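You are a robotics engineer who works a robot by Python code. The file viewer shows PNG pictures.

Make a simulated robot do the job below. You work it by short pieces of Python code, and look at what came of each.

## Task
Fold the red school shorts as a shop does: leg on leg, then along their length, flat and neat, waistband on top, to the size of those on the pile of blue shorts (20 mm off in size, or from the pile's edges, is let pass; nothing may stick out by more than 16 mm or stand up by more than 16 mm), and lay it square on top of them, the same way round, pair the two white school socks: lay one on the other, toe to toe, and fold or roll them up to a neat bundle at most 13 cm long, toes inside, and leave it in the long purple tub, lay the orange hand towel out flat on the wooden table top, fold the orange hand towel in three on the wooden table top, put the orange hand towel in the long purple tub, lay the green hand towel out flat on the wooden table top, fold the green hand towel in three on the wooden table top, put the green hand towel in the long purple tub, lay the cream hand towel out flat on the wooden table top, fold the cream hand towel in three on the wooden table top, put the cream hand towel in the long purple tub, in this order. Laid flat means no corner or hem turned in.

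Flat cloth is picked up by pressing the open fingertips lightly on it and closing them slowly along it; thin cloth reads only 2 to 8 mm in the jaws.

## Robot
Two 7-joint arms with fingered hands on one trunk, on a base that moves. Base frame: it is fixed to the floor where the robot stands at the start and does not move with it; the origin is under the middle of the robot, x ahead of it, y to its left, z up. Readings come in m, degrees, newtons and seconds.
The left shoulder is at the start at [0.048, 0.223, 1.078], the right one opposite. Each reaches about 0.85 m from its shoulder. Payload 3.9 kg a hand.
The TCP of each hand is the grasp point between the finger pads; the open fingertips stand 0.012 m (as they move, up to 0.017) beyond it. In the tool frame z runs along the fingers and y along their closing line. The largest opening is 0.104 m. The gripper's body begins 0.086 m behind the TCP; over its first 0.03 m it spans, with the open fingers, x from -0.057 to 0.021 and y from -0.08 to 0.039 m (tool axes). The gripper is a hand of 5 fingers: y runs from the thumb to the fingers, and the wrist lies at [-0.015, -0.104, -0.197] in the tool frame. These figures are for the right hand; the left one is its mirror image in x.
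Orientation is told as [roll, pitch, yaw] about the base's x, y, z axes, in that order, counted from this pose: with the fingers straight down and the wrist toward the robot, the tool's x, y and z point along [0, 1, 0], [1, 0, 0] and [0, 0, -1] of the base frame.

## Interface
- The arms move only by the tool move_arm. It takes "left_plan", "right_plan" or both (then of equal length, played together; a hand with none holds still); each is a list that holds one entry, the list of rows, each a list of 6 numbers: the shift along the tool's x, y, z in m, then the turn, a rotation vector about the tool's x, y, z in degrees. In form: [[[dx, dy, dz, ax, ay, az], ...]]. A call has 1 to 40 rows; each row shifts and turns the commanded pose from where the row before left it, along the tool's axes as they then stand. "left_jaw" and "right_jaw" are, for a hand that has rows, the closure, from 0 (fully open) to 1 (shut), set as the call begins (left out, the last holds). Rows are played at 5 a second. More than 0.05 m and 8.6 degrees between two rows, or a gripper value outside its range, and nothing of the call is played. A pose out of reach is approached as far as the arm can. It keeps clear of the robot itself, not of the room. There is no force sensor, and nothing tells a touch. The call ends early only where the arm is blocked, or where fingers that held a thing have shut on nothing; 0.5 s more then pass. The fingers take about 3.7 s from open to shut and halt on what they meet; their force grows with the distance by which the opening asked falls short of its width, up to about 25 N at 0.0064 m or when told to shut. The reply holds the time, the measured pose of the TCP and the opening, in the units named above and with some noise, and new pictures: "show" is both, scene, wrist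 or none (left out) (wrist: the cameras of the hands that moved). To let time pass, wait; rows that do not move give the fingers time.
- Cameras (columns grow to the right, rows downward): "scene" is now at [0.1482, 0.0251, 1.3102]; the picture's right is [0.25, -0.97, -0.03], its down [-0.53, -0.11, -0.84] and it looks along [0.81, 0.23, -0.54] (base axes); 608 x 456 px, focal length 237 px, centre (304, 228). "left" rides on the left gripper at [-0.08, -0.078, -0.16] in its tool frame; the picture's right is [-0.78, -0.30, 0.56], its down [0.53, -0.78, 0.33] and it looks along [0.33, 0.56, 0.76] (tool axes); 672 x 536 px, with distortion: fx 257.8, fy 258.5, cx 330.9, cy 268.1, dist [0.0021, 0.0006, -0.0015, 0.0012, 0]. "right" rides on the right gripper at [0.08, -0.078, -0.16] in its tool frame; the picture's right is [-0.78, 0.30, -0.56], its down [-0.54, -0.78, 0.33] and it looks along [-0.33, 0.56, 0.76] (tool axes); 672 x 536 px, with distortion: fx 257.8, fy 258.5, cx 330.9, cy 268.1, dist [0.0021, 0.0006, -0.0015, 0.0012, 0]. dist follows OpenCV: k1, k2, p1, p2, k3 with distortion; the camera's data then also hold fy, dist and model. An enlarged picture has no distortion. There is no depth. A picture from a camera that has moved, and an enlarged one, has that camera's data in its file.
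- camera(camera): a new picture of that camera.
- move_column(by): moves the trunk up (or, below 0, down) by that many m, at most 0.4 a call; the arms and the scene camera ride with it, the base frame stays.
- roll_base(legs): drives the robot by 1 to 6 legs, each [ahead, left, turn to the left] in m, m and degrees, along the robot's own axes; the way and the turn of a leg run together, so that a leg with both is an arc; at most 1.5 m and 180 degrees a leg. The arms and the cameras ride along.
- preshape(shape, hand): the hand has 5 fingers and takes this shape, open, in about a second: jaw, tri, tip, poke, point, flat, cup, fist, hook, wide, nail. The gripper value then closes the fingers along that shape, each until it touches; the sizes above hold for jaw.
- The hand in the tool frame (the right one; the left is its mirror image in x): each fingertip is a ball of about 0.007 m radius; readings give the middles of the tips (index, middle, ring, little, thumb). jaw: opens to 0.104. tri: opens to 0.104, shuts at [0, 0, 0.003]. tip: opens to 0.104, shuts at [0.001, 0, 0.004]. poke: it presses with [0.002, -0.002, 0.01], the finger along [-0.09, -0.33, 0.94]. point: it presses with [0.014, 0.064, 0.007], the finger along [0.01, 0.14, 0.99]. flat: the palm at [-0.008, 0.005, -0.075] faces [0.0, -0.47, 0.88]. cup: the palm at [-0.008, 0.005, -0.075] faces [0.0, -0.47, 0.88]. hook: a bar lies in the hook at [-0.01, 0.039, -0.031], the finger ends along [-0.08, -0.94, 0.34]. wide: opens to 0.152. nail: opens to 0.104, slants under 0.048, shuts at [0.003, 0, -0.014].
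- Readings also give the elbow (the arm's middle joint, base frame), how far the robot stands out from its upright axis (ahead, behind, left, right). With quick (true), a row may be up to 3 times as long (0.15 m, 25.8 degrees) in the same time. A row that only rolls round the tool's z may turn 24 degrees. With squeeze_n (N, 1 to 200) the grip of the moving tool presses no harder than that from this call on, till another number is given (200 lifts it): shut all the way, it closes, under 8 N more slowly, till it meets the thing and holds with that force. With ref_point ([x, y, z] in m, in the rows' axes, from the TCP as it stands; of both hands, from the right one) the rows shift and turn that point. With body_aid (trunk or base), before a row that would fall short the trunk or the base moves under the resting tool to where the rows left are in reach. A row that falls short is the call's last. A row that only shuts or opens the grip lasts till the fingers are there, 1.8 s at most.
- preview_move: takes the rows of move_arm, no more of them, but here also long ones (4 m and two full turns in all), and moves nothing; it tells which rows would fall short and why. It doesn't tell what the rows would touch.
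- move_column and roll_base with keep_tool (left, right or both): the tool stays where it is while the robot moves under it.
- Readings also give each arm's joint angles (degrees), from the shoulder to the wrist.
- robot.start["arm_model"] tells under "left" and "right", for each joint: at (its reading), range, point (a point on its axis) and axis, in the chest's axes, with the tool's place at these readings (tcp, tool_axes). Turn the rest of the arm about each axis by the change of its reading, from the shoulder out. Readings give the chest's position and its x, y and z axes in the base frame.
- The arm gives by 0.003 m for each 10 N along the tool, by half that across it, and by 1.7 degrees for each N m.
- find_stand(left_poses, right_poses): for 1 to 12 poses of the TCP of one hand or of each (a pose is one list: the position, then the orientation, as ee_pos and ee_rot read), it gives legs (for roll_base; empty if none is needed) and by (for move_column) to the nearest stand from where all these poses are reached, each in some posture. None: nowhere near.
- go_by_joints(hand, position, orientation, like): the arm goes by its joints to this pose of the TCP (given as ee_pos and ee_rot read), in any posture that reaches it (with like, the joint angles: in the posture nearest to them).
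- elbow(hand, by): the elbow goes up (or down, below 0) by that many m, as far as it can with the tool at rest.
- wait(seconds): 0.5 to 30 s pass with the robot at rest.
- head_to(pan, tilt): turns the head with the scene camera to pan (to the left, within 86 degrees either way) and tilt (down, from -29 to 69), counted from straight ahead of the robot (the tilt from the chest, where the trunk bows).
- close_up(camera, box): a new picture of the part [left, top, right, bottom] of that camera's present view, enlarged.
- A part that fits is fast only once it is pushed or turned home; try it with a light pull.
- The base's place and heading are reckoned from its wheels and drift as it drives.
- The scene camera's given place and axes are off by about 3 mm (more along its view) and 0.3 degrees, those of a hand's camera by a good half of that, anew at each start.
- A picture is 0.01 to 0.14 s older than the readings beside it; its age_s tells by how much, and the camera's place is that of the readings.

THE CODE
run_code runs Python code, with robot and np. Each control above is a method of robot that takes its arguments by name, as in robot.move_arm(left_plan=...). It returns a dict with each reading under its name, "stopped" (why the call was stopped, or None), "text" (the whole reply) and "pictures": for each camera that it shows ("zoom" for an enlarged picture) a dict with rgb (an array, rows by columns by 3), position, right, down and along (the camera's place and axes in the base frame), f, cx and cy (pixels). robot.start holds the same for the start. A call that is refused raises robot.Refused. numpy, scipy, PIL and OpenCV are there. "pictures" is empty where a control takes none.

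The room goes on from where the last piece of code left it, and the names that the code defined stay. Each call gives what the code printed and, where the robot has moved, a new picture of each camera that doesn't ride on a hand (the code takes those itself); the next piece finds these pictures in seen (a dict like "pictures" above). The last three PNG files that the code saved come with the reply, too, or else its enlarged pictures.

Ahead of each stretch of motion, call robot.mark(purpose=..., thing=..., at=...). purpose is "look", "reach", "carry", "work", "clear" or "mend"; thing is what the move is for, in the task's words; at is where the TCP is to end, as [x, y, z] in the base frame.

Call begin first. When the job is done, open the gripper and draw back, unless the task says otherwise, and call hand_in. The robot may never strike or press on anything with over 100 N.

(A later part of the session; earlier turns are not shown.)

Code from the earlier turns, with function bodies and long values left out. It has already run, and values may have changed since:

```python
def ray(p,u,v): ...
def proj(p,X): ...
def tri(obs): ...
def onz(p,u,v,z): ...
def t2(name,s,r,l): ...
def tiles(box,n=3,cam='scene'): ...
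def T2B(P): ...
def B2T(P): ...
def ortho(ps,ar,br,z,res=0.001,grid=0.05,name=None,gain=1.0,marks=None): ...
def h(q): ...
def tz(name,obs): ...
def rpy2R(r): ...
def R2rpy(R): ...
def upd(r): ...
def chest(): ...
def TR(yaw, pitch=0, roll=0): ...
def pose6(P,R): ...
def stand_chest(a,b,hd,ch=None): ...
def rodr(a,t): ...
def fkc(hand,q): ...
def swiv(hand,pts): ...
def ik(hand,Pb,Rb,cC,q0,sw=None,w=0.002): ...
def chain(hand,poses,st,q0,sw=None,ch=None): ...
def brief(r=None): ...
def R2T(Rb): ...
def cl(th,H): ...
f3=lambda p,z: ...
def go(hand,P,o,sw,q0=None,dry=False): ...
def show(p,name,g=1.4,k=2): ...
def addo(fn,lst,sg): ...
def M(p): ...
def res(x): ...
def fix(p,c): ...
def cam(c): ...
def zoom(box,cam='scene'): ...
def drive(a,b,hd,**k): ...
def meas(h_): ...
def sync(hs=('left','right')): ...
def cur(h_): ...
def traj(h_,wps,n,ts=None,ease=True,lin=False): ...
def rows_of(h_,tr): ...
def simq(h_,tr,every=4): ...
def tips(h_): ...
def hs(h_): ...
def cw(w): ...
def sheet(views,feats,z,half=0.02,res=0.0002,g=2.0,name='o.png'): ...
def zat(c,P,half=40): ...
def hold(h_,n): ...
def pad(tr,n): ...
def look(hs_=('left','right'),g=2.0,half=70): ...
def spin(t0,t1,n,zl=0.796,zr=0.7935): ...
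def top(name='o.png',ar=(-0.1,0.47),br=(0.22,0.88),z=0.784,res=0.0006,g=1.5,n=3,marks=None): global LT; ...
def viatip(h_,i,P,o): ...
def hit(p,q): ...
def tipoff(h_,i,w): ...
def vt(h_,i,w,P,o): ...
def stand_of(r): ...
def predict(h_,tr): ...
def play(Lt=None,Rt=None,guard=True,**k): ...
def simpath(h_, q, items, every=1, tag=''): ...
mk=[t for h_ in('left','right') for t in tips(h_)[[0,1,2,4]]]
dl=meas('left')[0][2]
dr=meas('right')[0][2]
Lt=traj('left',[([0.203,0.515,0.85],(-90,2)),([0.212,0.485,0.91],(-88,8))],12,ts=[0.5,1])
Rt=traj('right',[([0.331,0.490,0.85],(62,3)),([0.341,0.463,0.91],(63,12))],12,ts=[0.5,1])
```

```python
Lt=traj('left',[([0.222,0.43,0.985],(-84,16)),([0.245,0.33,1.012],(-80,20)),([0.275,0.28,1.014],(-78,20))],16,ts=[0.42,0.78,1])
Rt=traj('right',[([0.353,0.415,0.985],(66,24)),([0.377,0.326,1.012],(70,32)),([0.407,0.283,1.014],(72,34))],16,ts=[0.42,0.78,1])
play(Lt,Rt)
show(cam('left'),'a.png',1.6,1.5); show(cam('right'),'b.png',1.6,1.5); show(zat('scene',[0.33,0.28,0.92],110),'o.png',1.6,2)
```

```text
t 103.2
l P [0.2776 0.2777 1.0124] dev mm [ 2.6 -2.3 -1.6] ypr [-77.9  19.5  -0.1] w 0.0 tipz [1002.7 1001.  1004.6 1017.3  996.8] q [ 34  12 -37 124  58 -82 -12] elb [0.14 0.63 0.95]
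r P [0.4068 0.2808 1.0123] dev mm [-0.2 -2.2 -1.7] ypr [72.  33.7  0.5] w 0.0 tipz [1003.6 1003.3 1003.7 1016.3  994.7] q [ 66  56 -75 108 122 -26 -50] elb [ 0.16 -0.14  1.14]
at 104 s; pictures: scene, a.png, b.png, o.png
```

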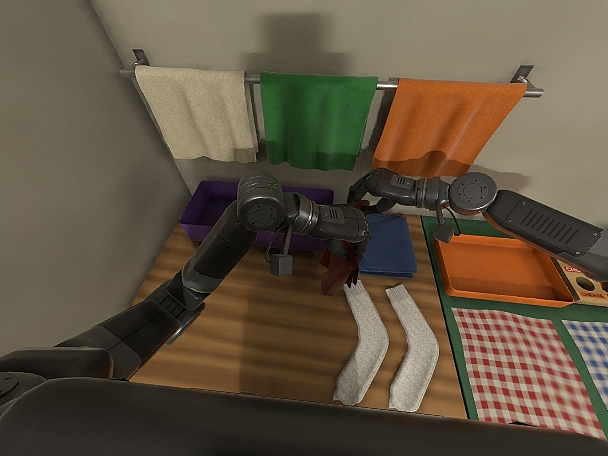

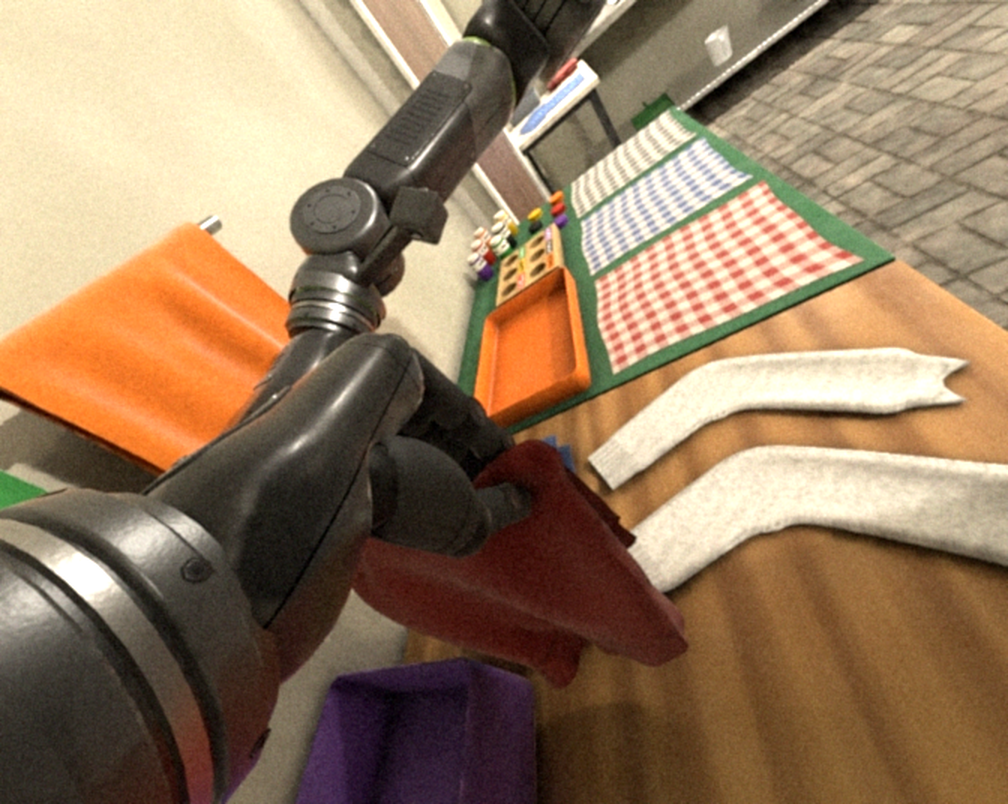

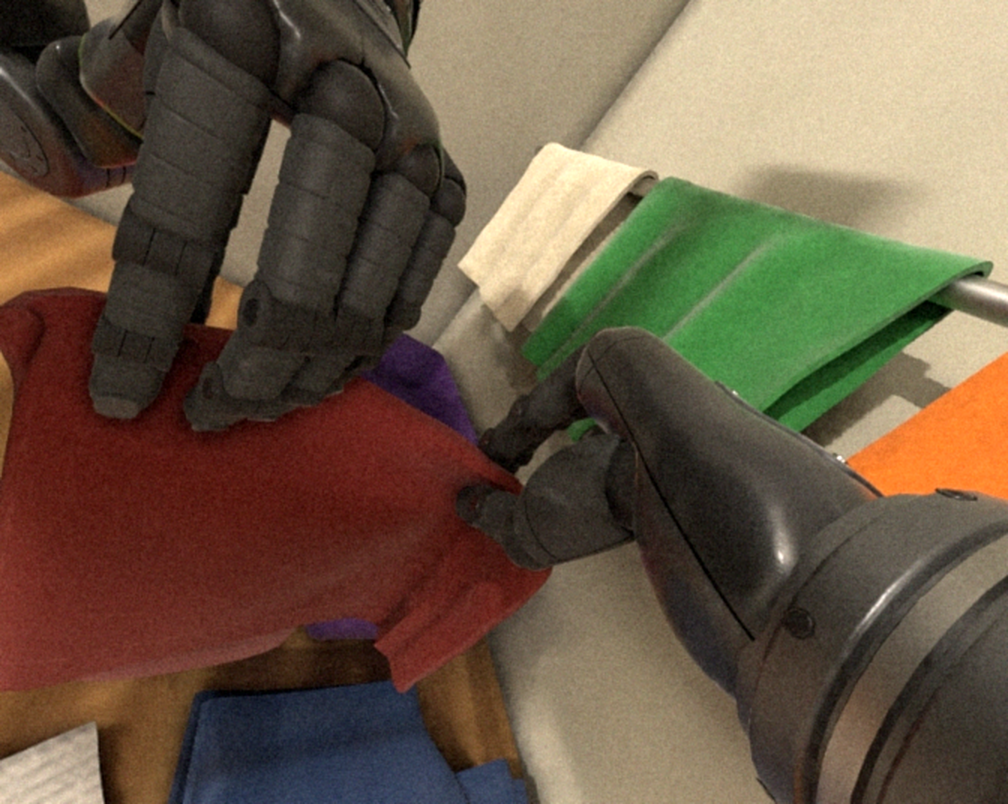

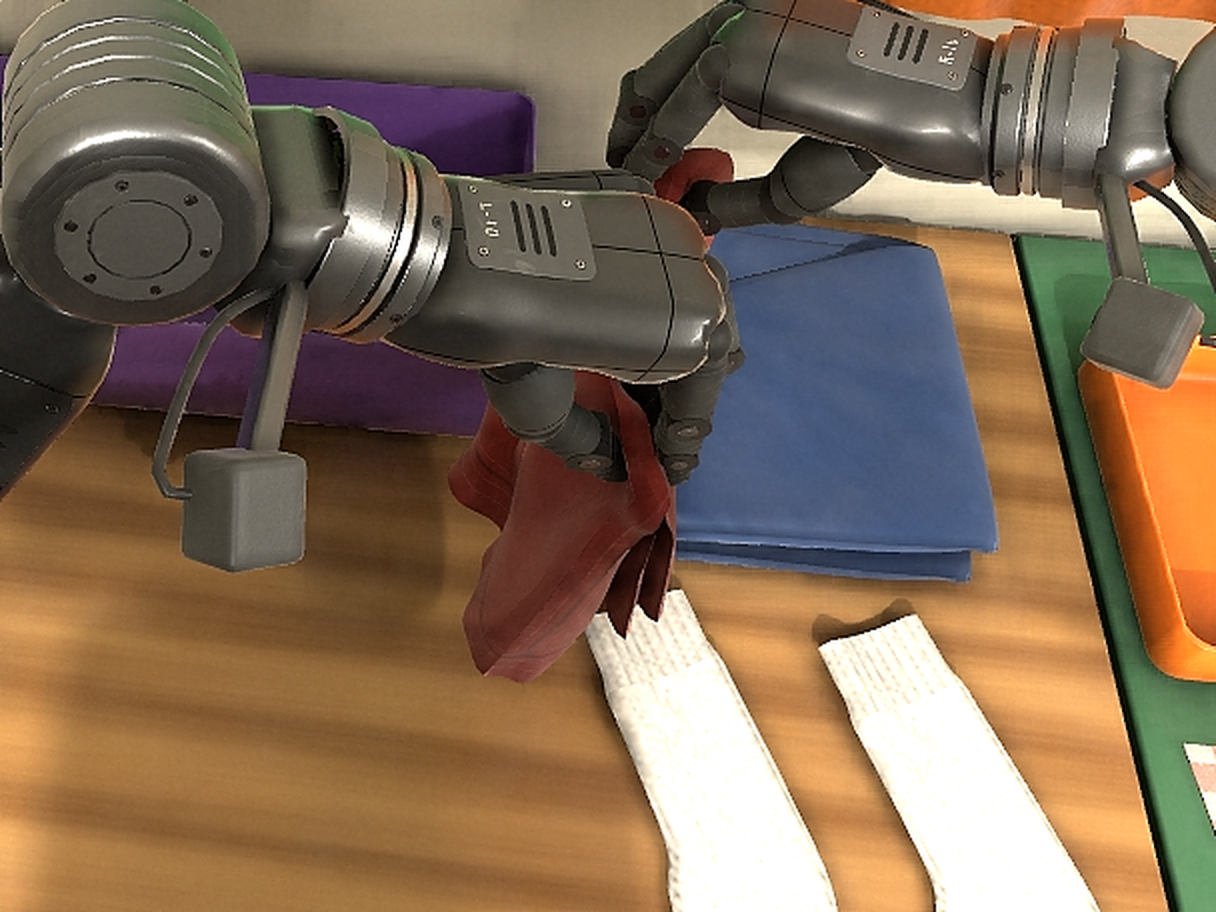

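```python
Lz=zat('left',[0.31,0.32,0.88],110); Sz=zat('scene',[0.31,0.31,0.88],51); Rz=zat('right',[0.36,0.27,0.90],190)
show(Lz,'a.png',2.4,2); show(Sz,'b.png',1.8,2); show(Rz,'o.png',2.2,2)
```

```text
at 104 s; pictures: a.png, b.png, o.png
```

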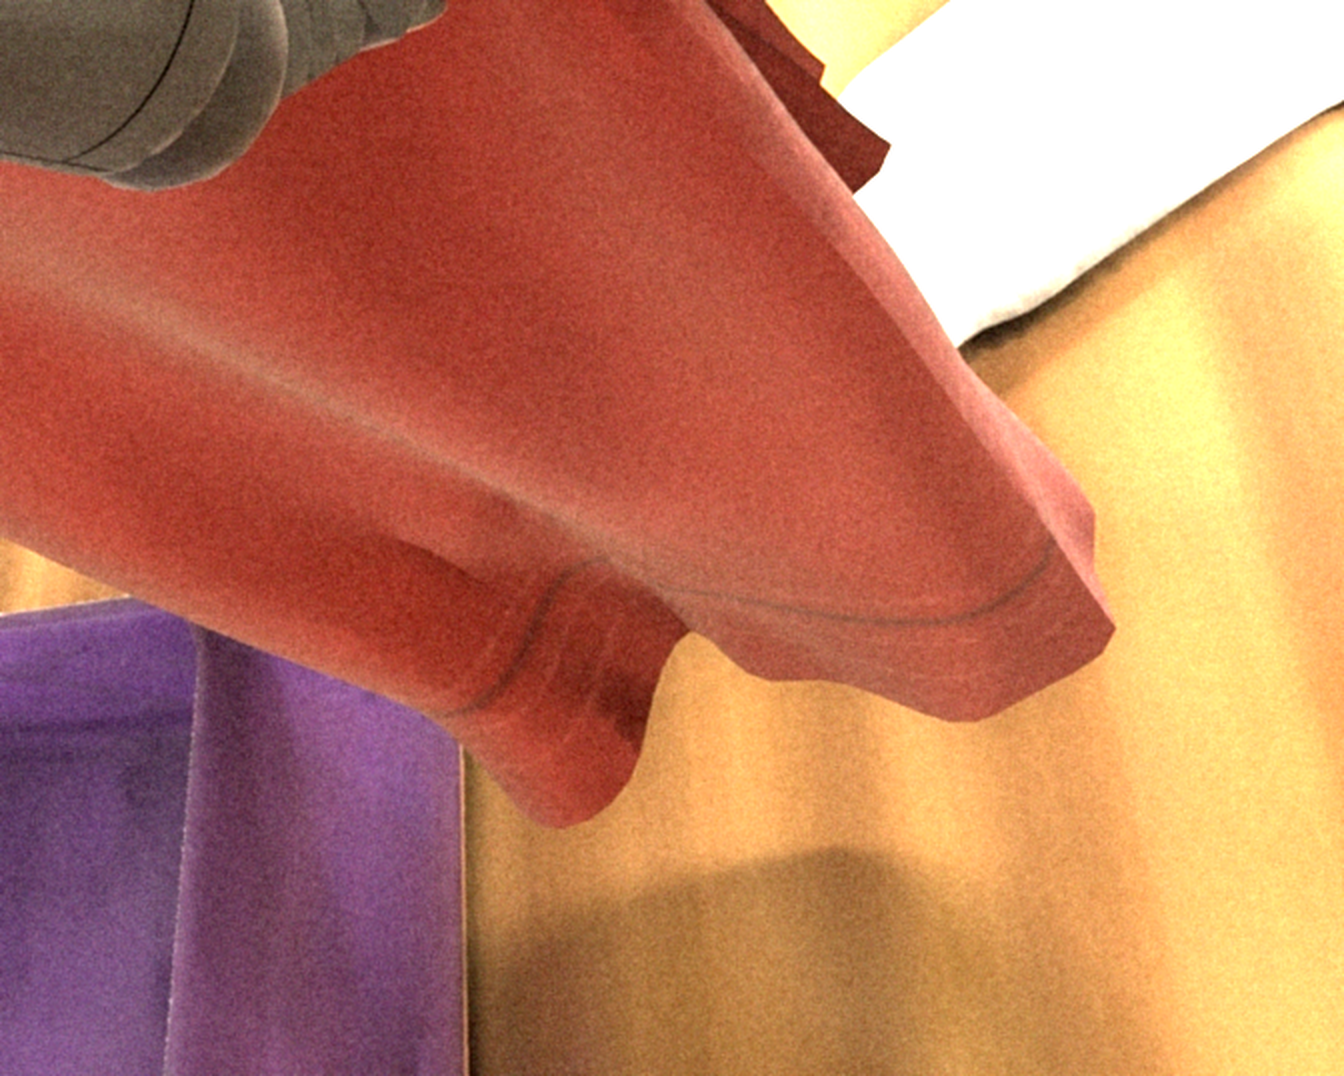

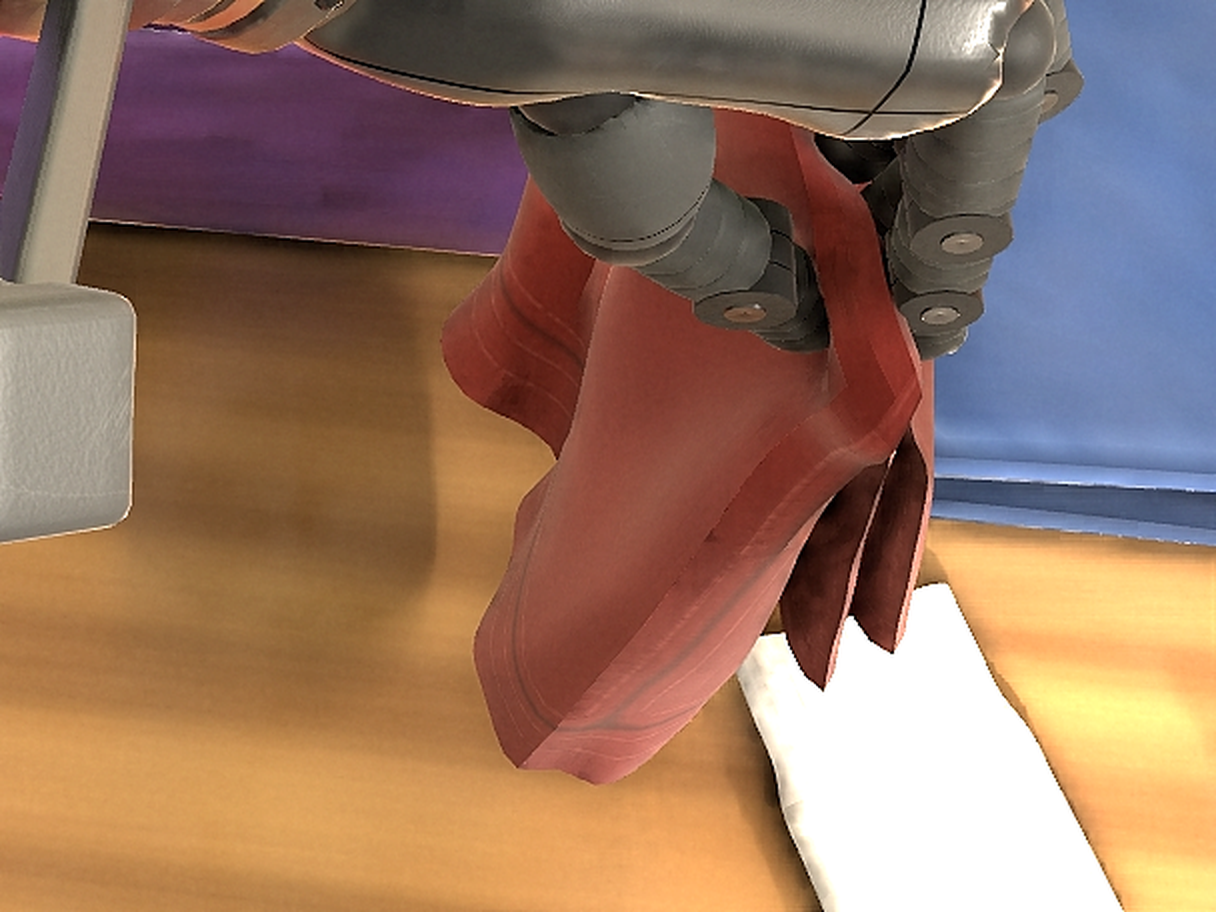

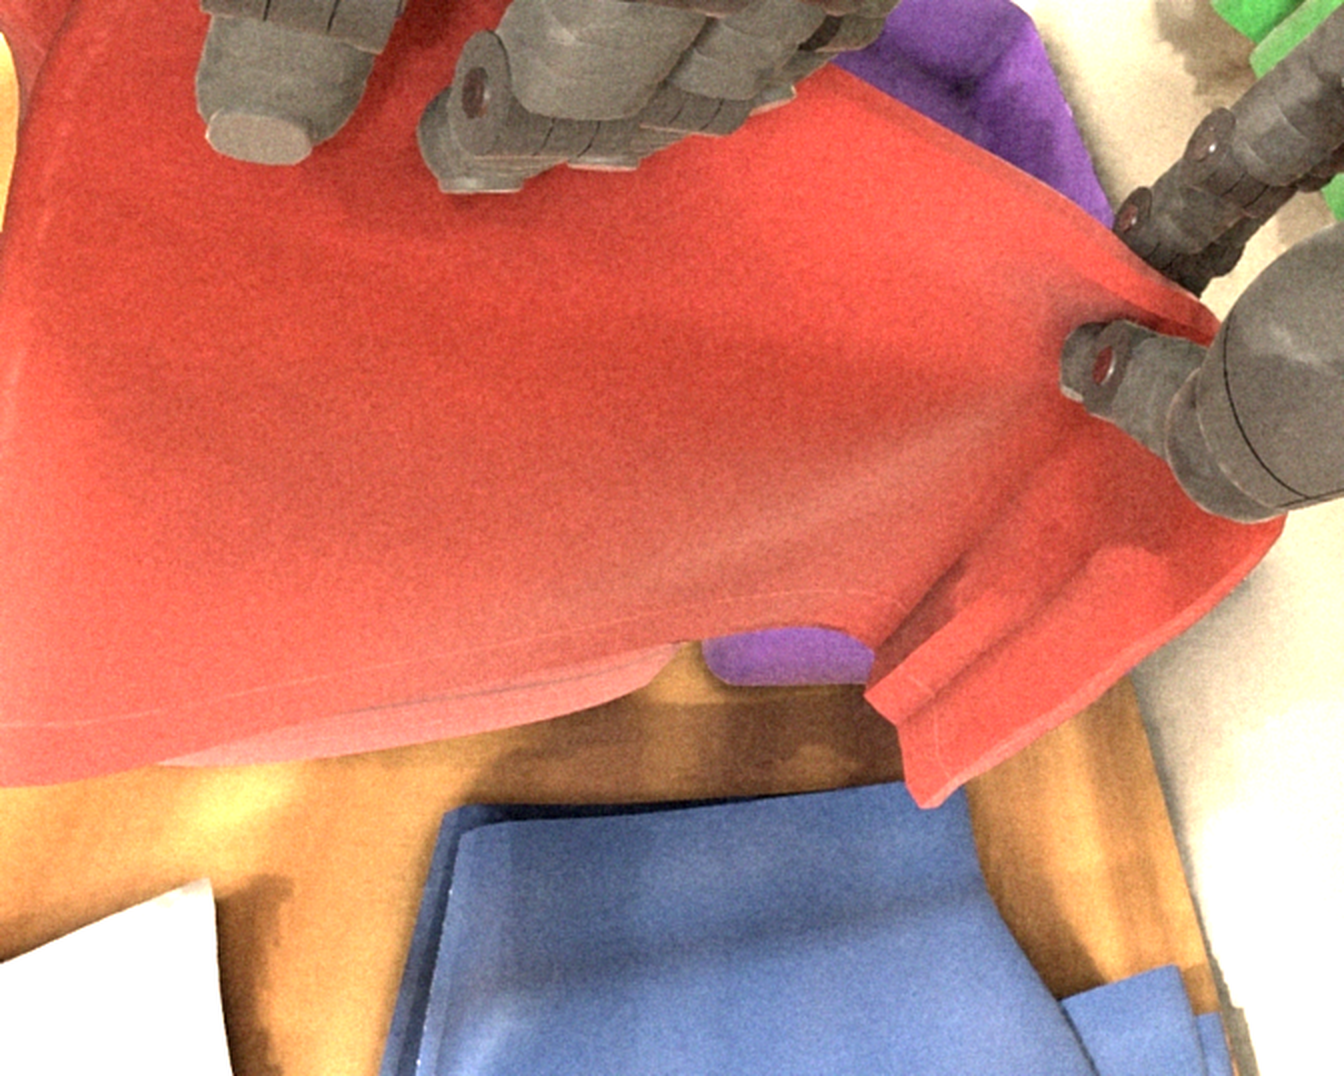

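```python
tz('wb near',[(Lz,(1114,629)),(Sz,(519,767))]);tz('wb bulge',[(Lz,(965,721)),(Sz,(475,650))]);tz('wb far',[(Lz,(560,828)),(Sz,(443,335))]);tz('hem in low',[(Lz,(890,147)),(Sz,(824,688))]);tz('hem in top',[(Lz,(824,66)),(Sz,(892,652))])
print(tips('left')[[0,4]],tips('right')[[0,4]])
for z in (0.88,0.89,0.90): print(B2T(onz(Rz,*h((925,808)),z)),B2T(onz(Rz,*h((866,695)),z)))
for z in (1.0,1.01,1.02):print(B2T(onz(Rz,*h((1283,522)),z)))
```

```text
wb near [0.2662 0.3218 0.8115] [0.0, 0.0]
wb bulge [0.2944 0.3335 0.8088] [0.0007, 0.0007]
wb far [0.369  0.3489 0.8208] [0.0006, 0.0006]
hem in low [0.2657 0.2638 0.8747] [0.0004, 0.0004]
hem in top [0.2712 0.2517 0.8841] [0.0006, 0.0006]
[[0.2735 0.2706 1.0097]
 [0.2762 0.2889 1.0038]] [[0.4021 0.2867 1.0106]
 [0.4009 0.2717 1.0017]]
[0.4301 0.2415 0.88  ] [0.4161 0.2666 0.88  ]
[0.4235 0.2379 0.89  ] [0.4102 0.2619 0.89  ]
[0.417  0.2343 0.9   ] [0.4042 0.2572 0.9   ]
[0.4389 0.2432 1.    ]
[0.4238 0.2352 1.01  ]
[0.4086 0.2273 1.02  ]
at 104 s; pictures: none, as the robot has not moved
```

```python
wl=[([0.305,0.335,1.066],(-78,18)),([0.35,0.35,1.066],(-78,14)),([0.37,0.312,1.003],(-77,6)),([0.386,0.272,0.948],(-76,0))]
wr=[([0.436,0.337,1.066],(72,34)),([0.481,0.352,1.064],(72,34)),([0.501,0.315,0.998],(72,34)),([0.517,0.277,0.943],(72,32))]
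ts=[0.27,0.48,0.75,1]
Lt=traj('left',wl,24,ts=ts);Rt=traj('right',wr,24,ts=ts)
robot.mark(purpose='carry',thing='red school shorts',at=list(T2B([0.396,0.083,0.818])))
play(Lt,Rt)
show(cam('left'),'a.png',1.6,1.5); show(cam('right'),'b.png',1.6,1.5); show(zat('scene',[0.45,0.3,0.86],90),'o.png',1.6,2)
```

```text
t 109.3
l P [0.389  0.2705 0.9474] dev mm [ 3.  -1.5 -0.6] ypr [-76.1   0.1   0.1] w 0.0 tipz [935.8 934.4 939.1 952.4 936.1] q [ 53   8 -52  92  59 -81 -16] elb [0.22 0.6  1.02]
r P [0.5176 0.276  0.9408] dev mm [ 0.6 -1.  -2.2] ypr [71.9 32.2  0.6] w 0.0 tipz [932.6 931.6 932.2 944.8 923.5] q [ 59  39 -66  74 128 -41 -70] elb [ 0.21 -0.06  1.08]
at 110 s; pictures: scene, a.png, b.png, o.png
```

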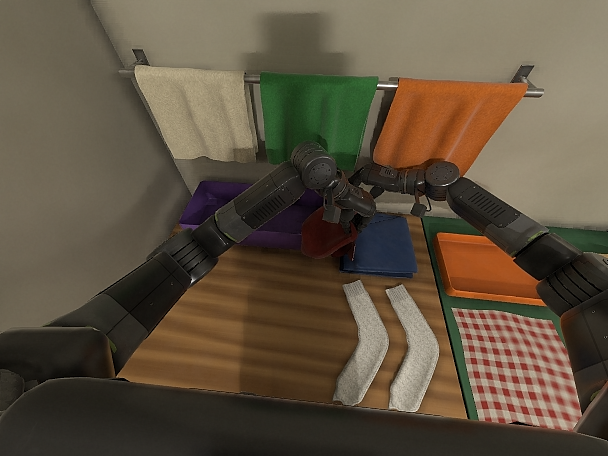

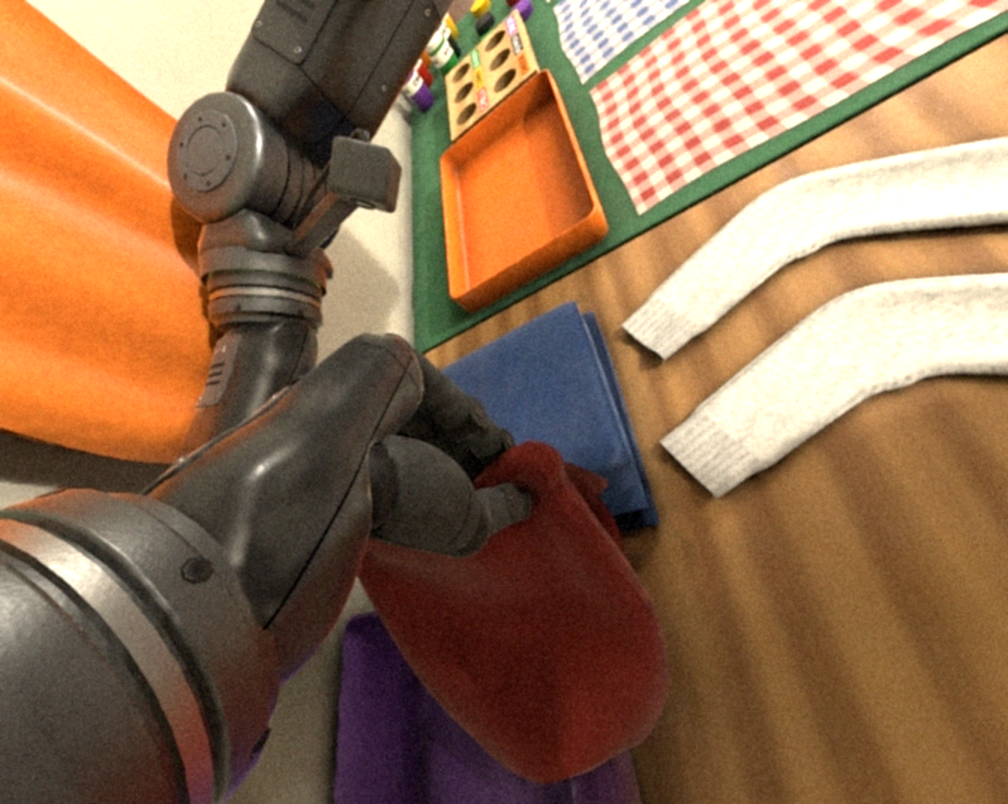

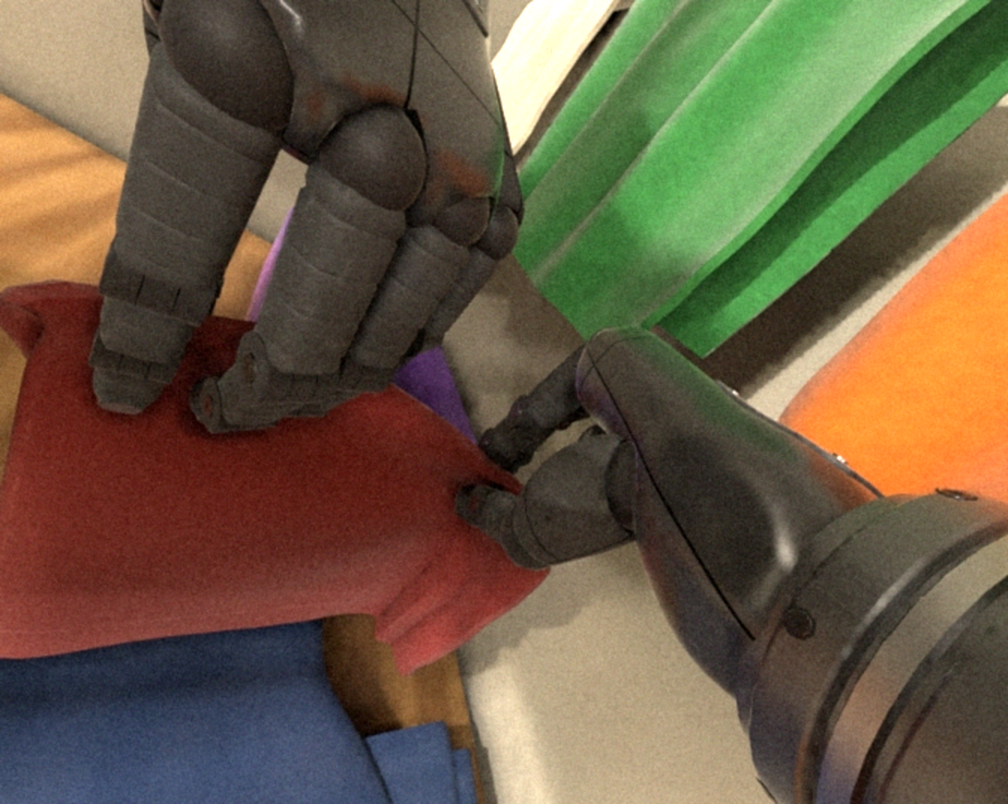

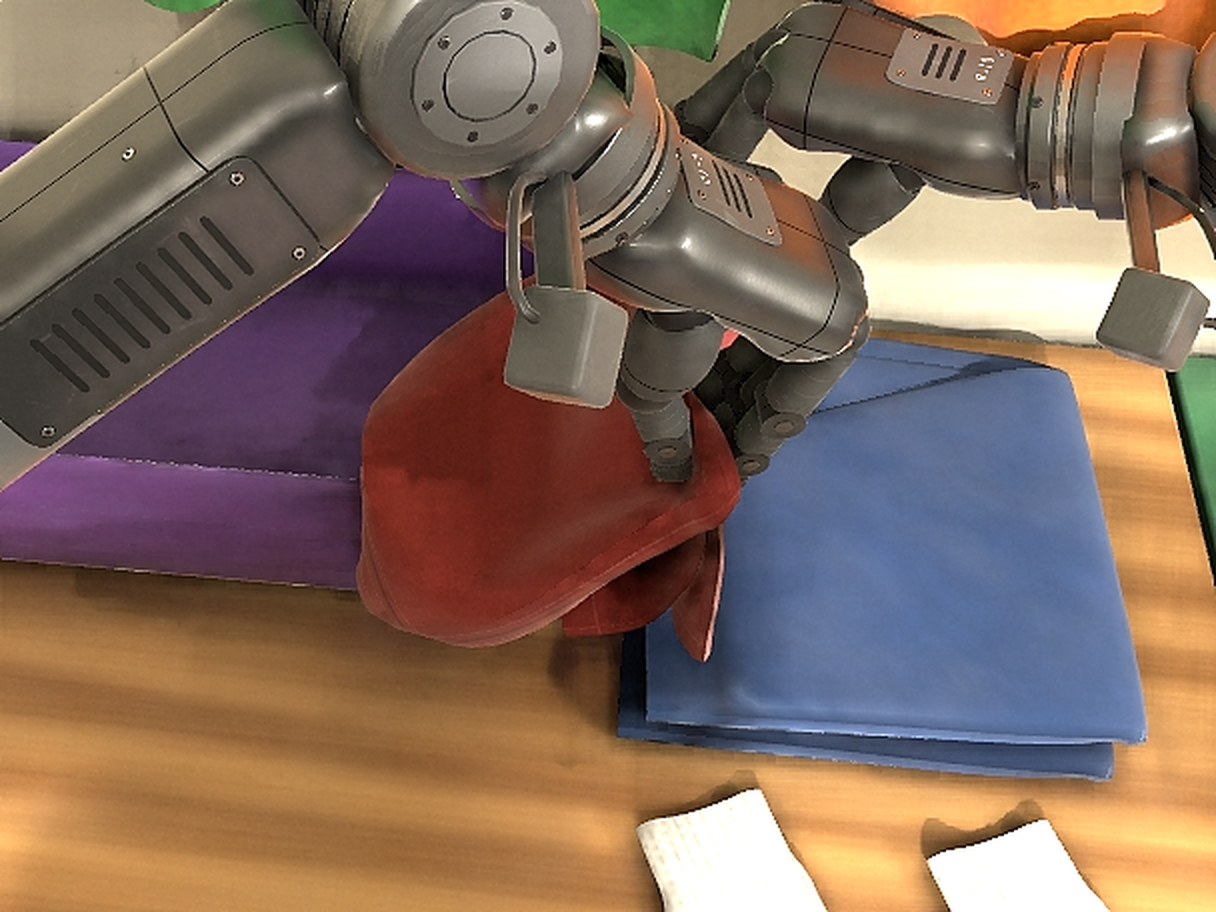

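```python
wl=[([0.393,0.225,0.922],(-75,0)),([0.394,0.15,0.878],(-74,-4)),([0.394,0.105,0.84],(-72,-8))]
wr=[([0.525,0.232,0.918],(72,32)),([0.526,0.160,0.876],(71,30)),([0.526,0.117,0.84],(70,28))]
ts=[0.28,0.68,1]
Lt=traj('left',wl,18,ts=ts);Rt=traj('right',wr,18,ts=ts)
play(Lt,Rt)
show(cam('left'),'a.png',1.6,1.5); show(cam('right'),'b.png',1.6,1.5); top(ar=(0.30,0.65),br=(0.0,0.40),z=0.808,res=0.0004,n=5,g=1.8);
```

```text
t 114.2
l P [0.398  0.1053 0.839 ] dev mm [ 4.   0.3 -1. ] ypr [-72.1  -8.    0.3] w 0.0 tipz [826.7 825.6 830.5 843.7 829.6] q [ 67 -20 -86  45  70 -54 -11] elb [0.24 0.44 1.1 ]
r P [0.5261 0.1161 0.8379] dev mm [ 0.1 -0.9 -2.1] ypr [70.1 28.1  0.3] w 0.0 tipz [829.  828.3 831.1 842.4 820.5] q [ 52  40 -59  48 136 -60 -95] elb [ 0.19 -0.07  1.06]
at 115 s; pictures: scene, a.png, b.png, o.png
```

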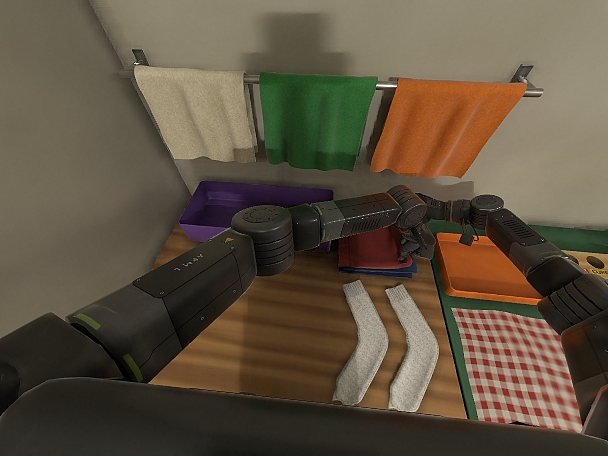

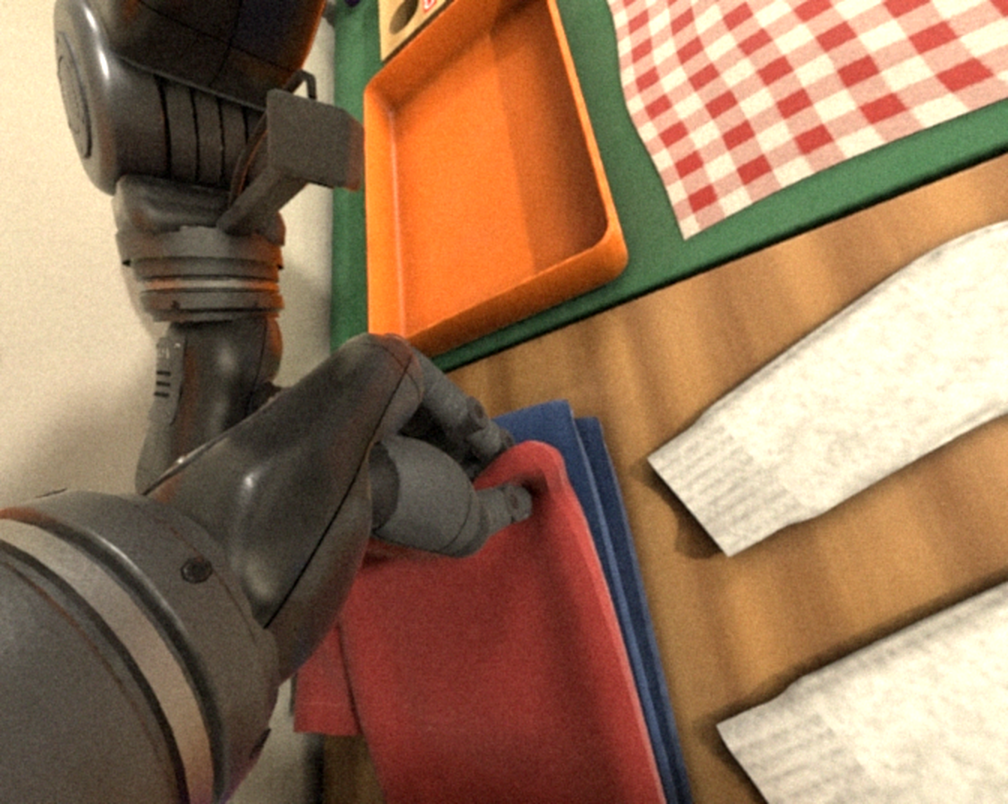

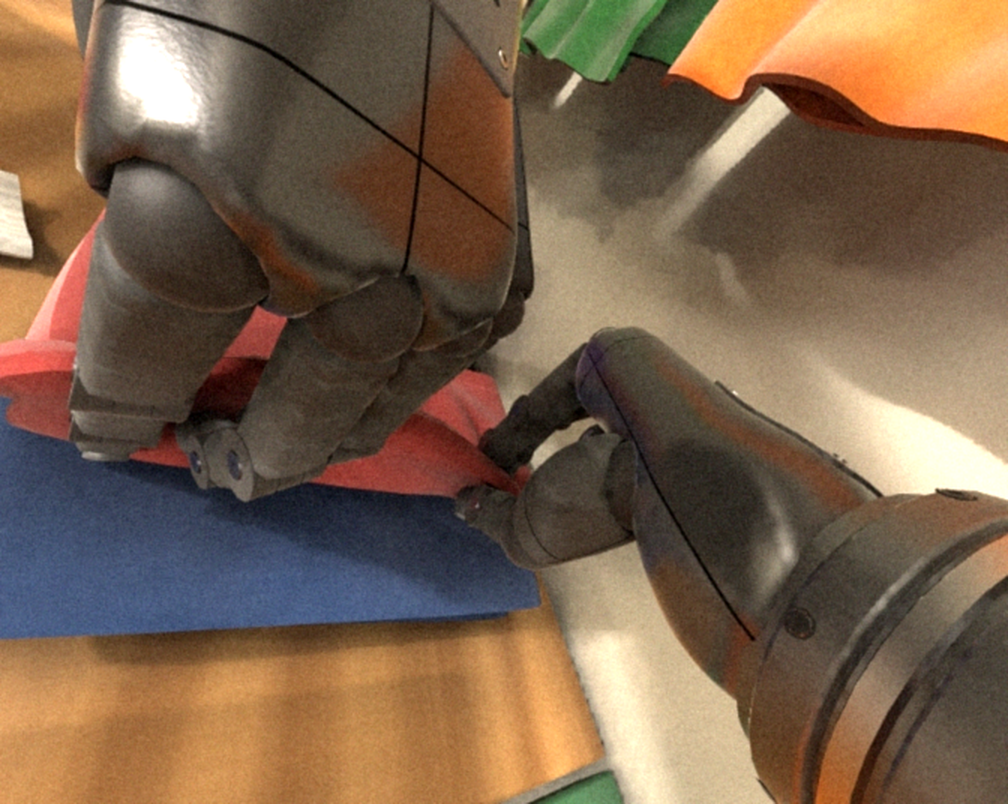

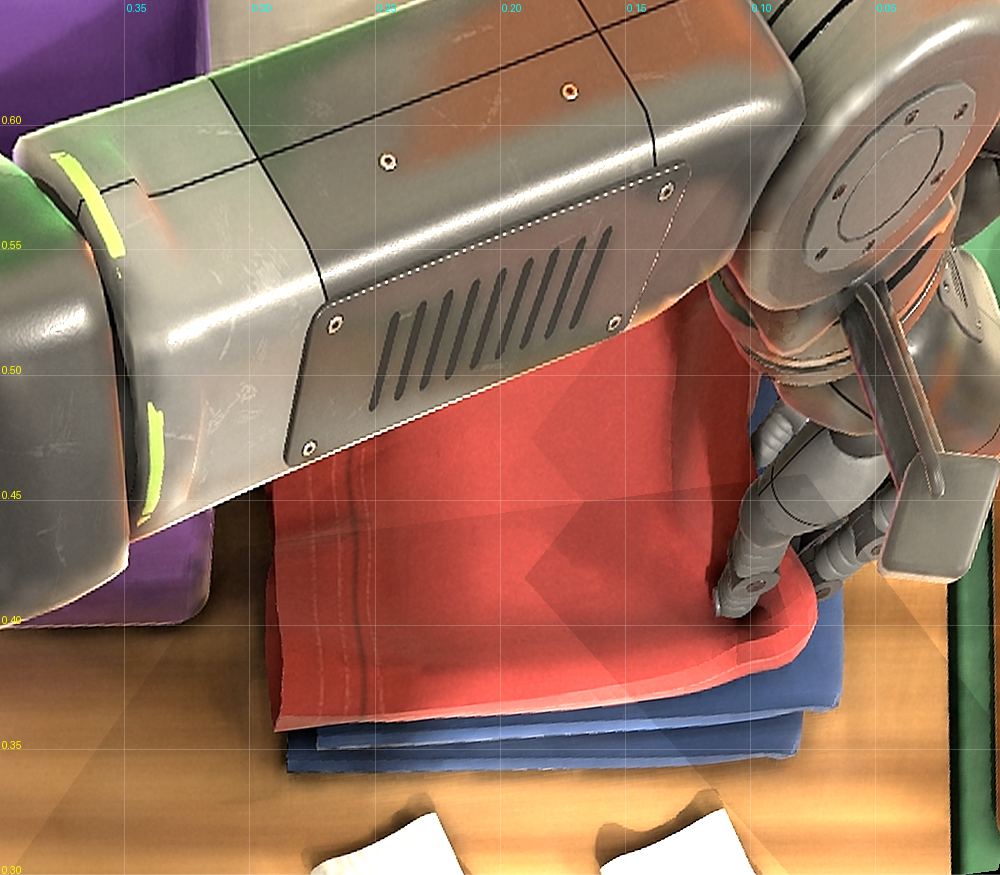

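```python
Lt=traj('left',[([0.392,0.088,0.824],(-72,-8))],6);Rt=traj('right',[([0.526,0.099,0.8255],(70,28))],6)
play(Lt,Rt)
top(ar=(0.30,0.65),br=(0.0,0.40),z=0.812,res=0.0004,n=5,g=1.8); look(half=150)
ortho(cam('left'),(0.30,0.65),(0.0,0.40),0.806,res=0.0004,name='b.png',gain=1.8);
```

```text
left hand would fall short: row 3, 4, 5 (row 3: the arm would meet the robot's body; short by 0.004 m and 0.0 degrees; the last pose is in reach with the trunk moved by -0.1 m; with body_aid the robot looks for a place from which the rows are in reach)
Traceback (most recent call last):
  File "code55", line 3, in <module>
    play(Lt,Rt)
    ~~~~^^^^^^^
  File "code42", line 17, in play
    r=_play2(Lt,Rt,**k)
  File "code29", line 15, in play
    return _play(trs.get('left'),trs.get('right'),**k)
  File "code17", line 52, in play
    if not ok: raise RuntimeError('preview short')
               ^^^^^^^^^^^^^^^^^^^^^^^^^^^^^^^^^^^
RuntimeError: preview short
at 117 s; pictures: scene
```

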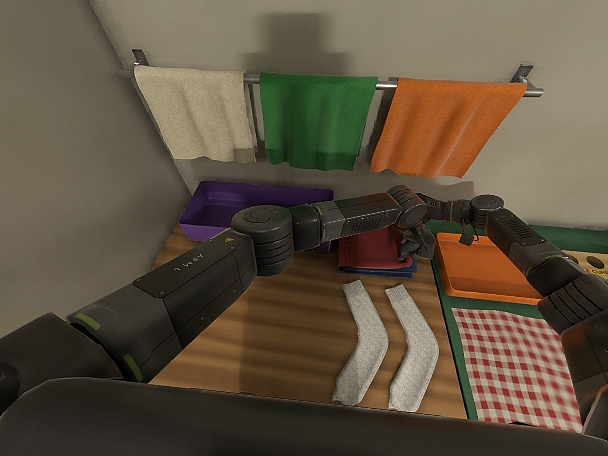

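```python
Lt=traj('left',[([0.392,0.088,0.824],(-74,0))],6);Rt=traj('right',[([0.526,0.099,0.8255],(70,28))],6)
play(Lt,Rt)
top(ar=(0.30,0.65),br=(0.0,0.40),z=0.812,res=0.0004,n=5,g=1.8); look(half=150)
ortho(cam('left'),(0.30,0.65),(0.0,0.40),0.806,res=0.0004,name='b.png',gain=1.8);
```

```text
t 118.2
l P [0.3966 0.0894 0.8292] dev mm [4.6 1.4 5.2] ypr [-74.   -0.4   0.5] w 0.0 tipz [817.5 816.  821.  834.5 818.6] q [ 64 -19 -84  46  70 -46 -15] elb [0.23 0.45 1.08]
r P [0.5263 0.1017 0.8294] dev mm [0.3 2.7 3.9] ypr [70.4 28.7  0.1] w 0.0 tipz [821.  819.  822.7 834.  811.8] q [  52   38  -58   41  137  -65 -100] elb [ 0.19 -0.06  1.06]
at 119 s; pictures: scene, o.png, a.png, b.png
```

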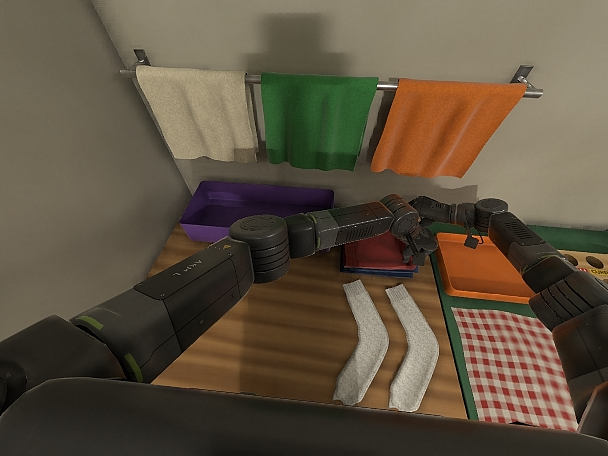

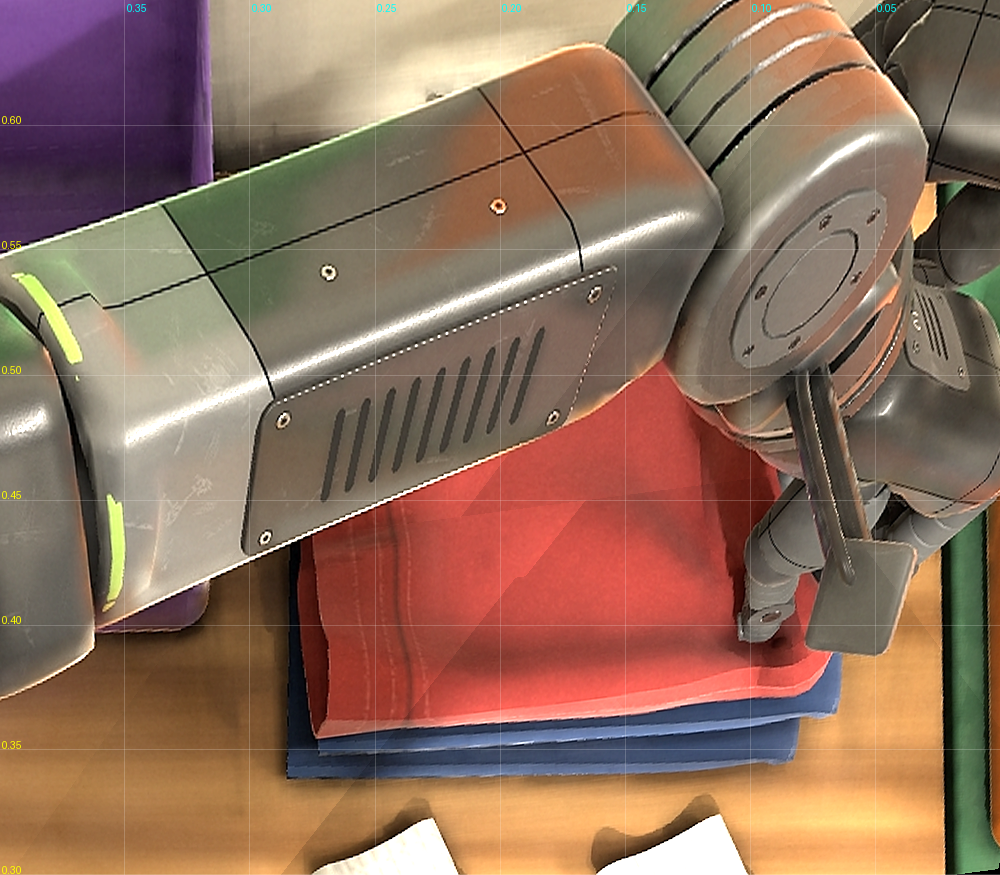

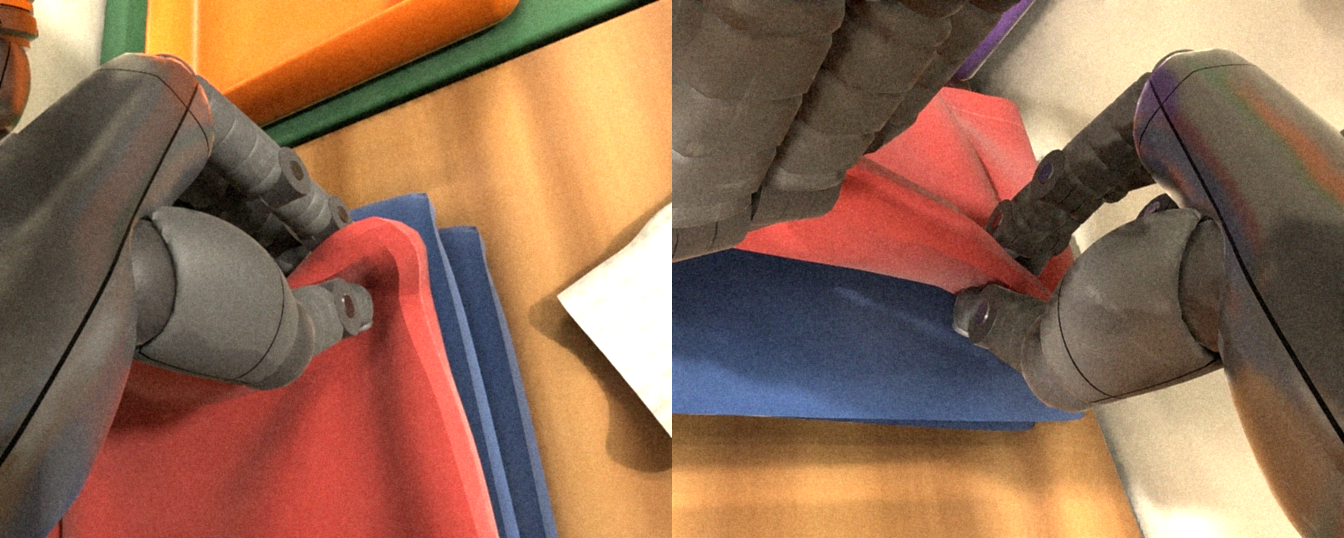

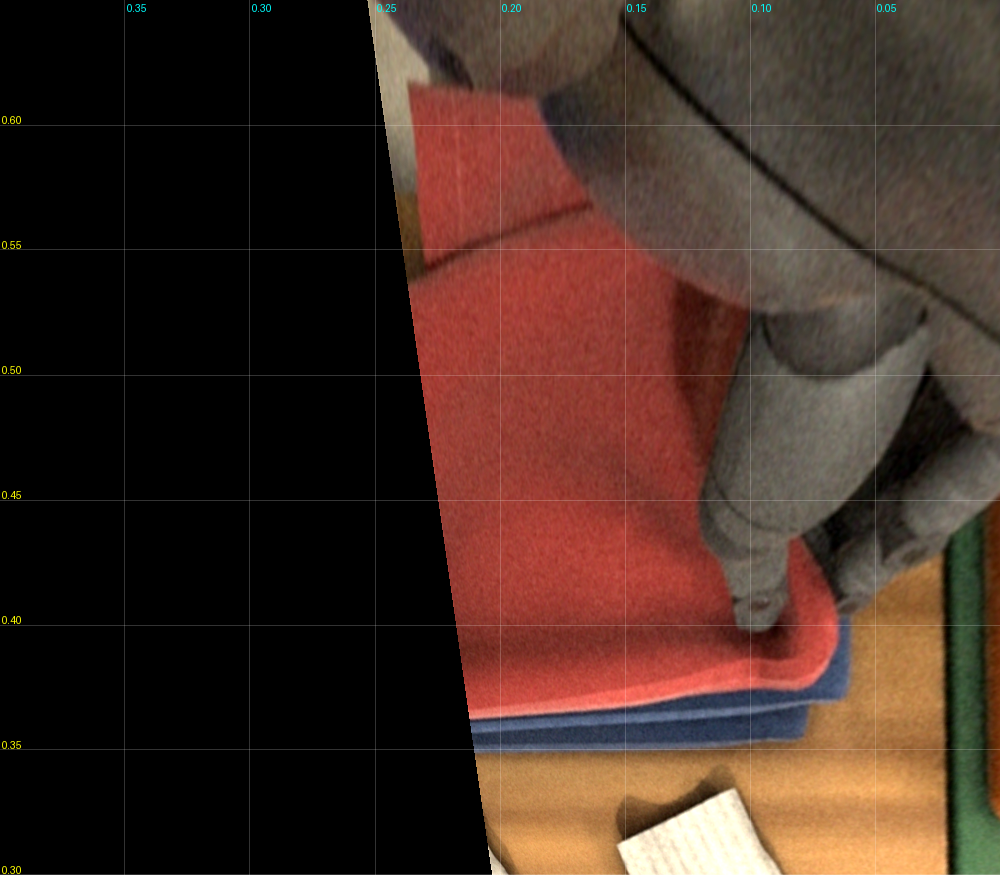

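```python
Lt=traj('left',[([0.392,0.088,0.8295],None)],2);Rt=traj('right',[([0.526,0.099,0.8305],None)],2)
play(Lt,Rt)
Lz=zat('left',[0.56,0.21,0.82],70); Rz=zat('right',[0.56,0.19,0.82],80); show(Lz,'a.png',1.8,1.5); show(Rz,'b.png',1.8,1.5)
print(B2T(Lz['position']),B2T(Rz['position']))
```

```text
t 119.9
l P [0.3966 0.0882 0.8307] dev mm [4.6 0.2 1.2] ypr [-74.1  -0.4   0.4] w 0.0 tipz [819.  817.5 822.5 835.9 820.1] q [ 64 -18 -84  46  70 -47 -15] elb [0.23 0.45 1.08]
r P [0.5265 0.1001 0.8312] dev mm [0.5 1.1 0.7] ypr [70.2 28.5  0.2] w 0.0 tipz [822.6 821.  824.4 835.8 813.7] q [ 52  39 -58  43 136 -64 -99] elb [ 0.19 -0.07  1.06]
[0.2978 0.1402 0.9926] [ 0.4037 -0.0067  0.9338]
at 120 s; pictures: scene, a.png, b.png
```

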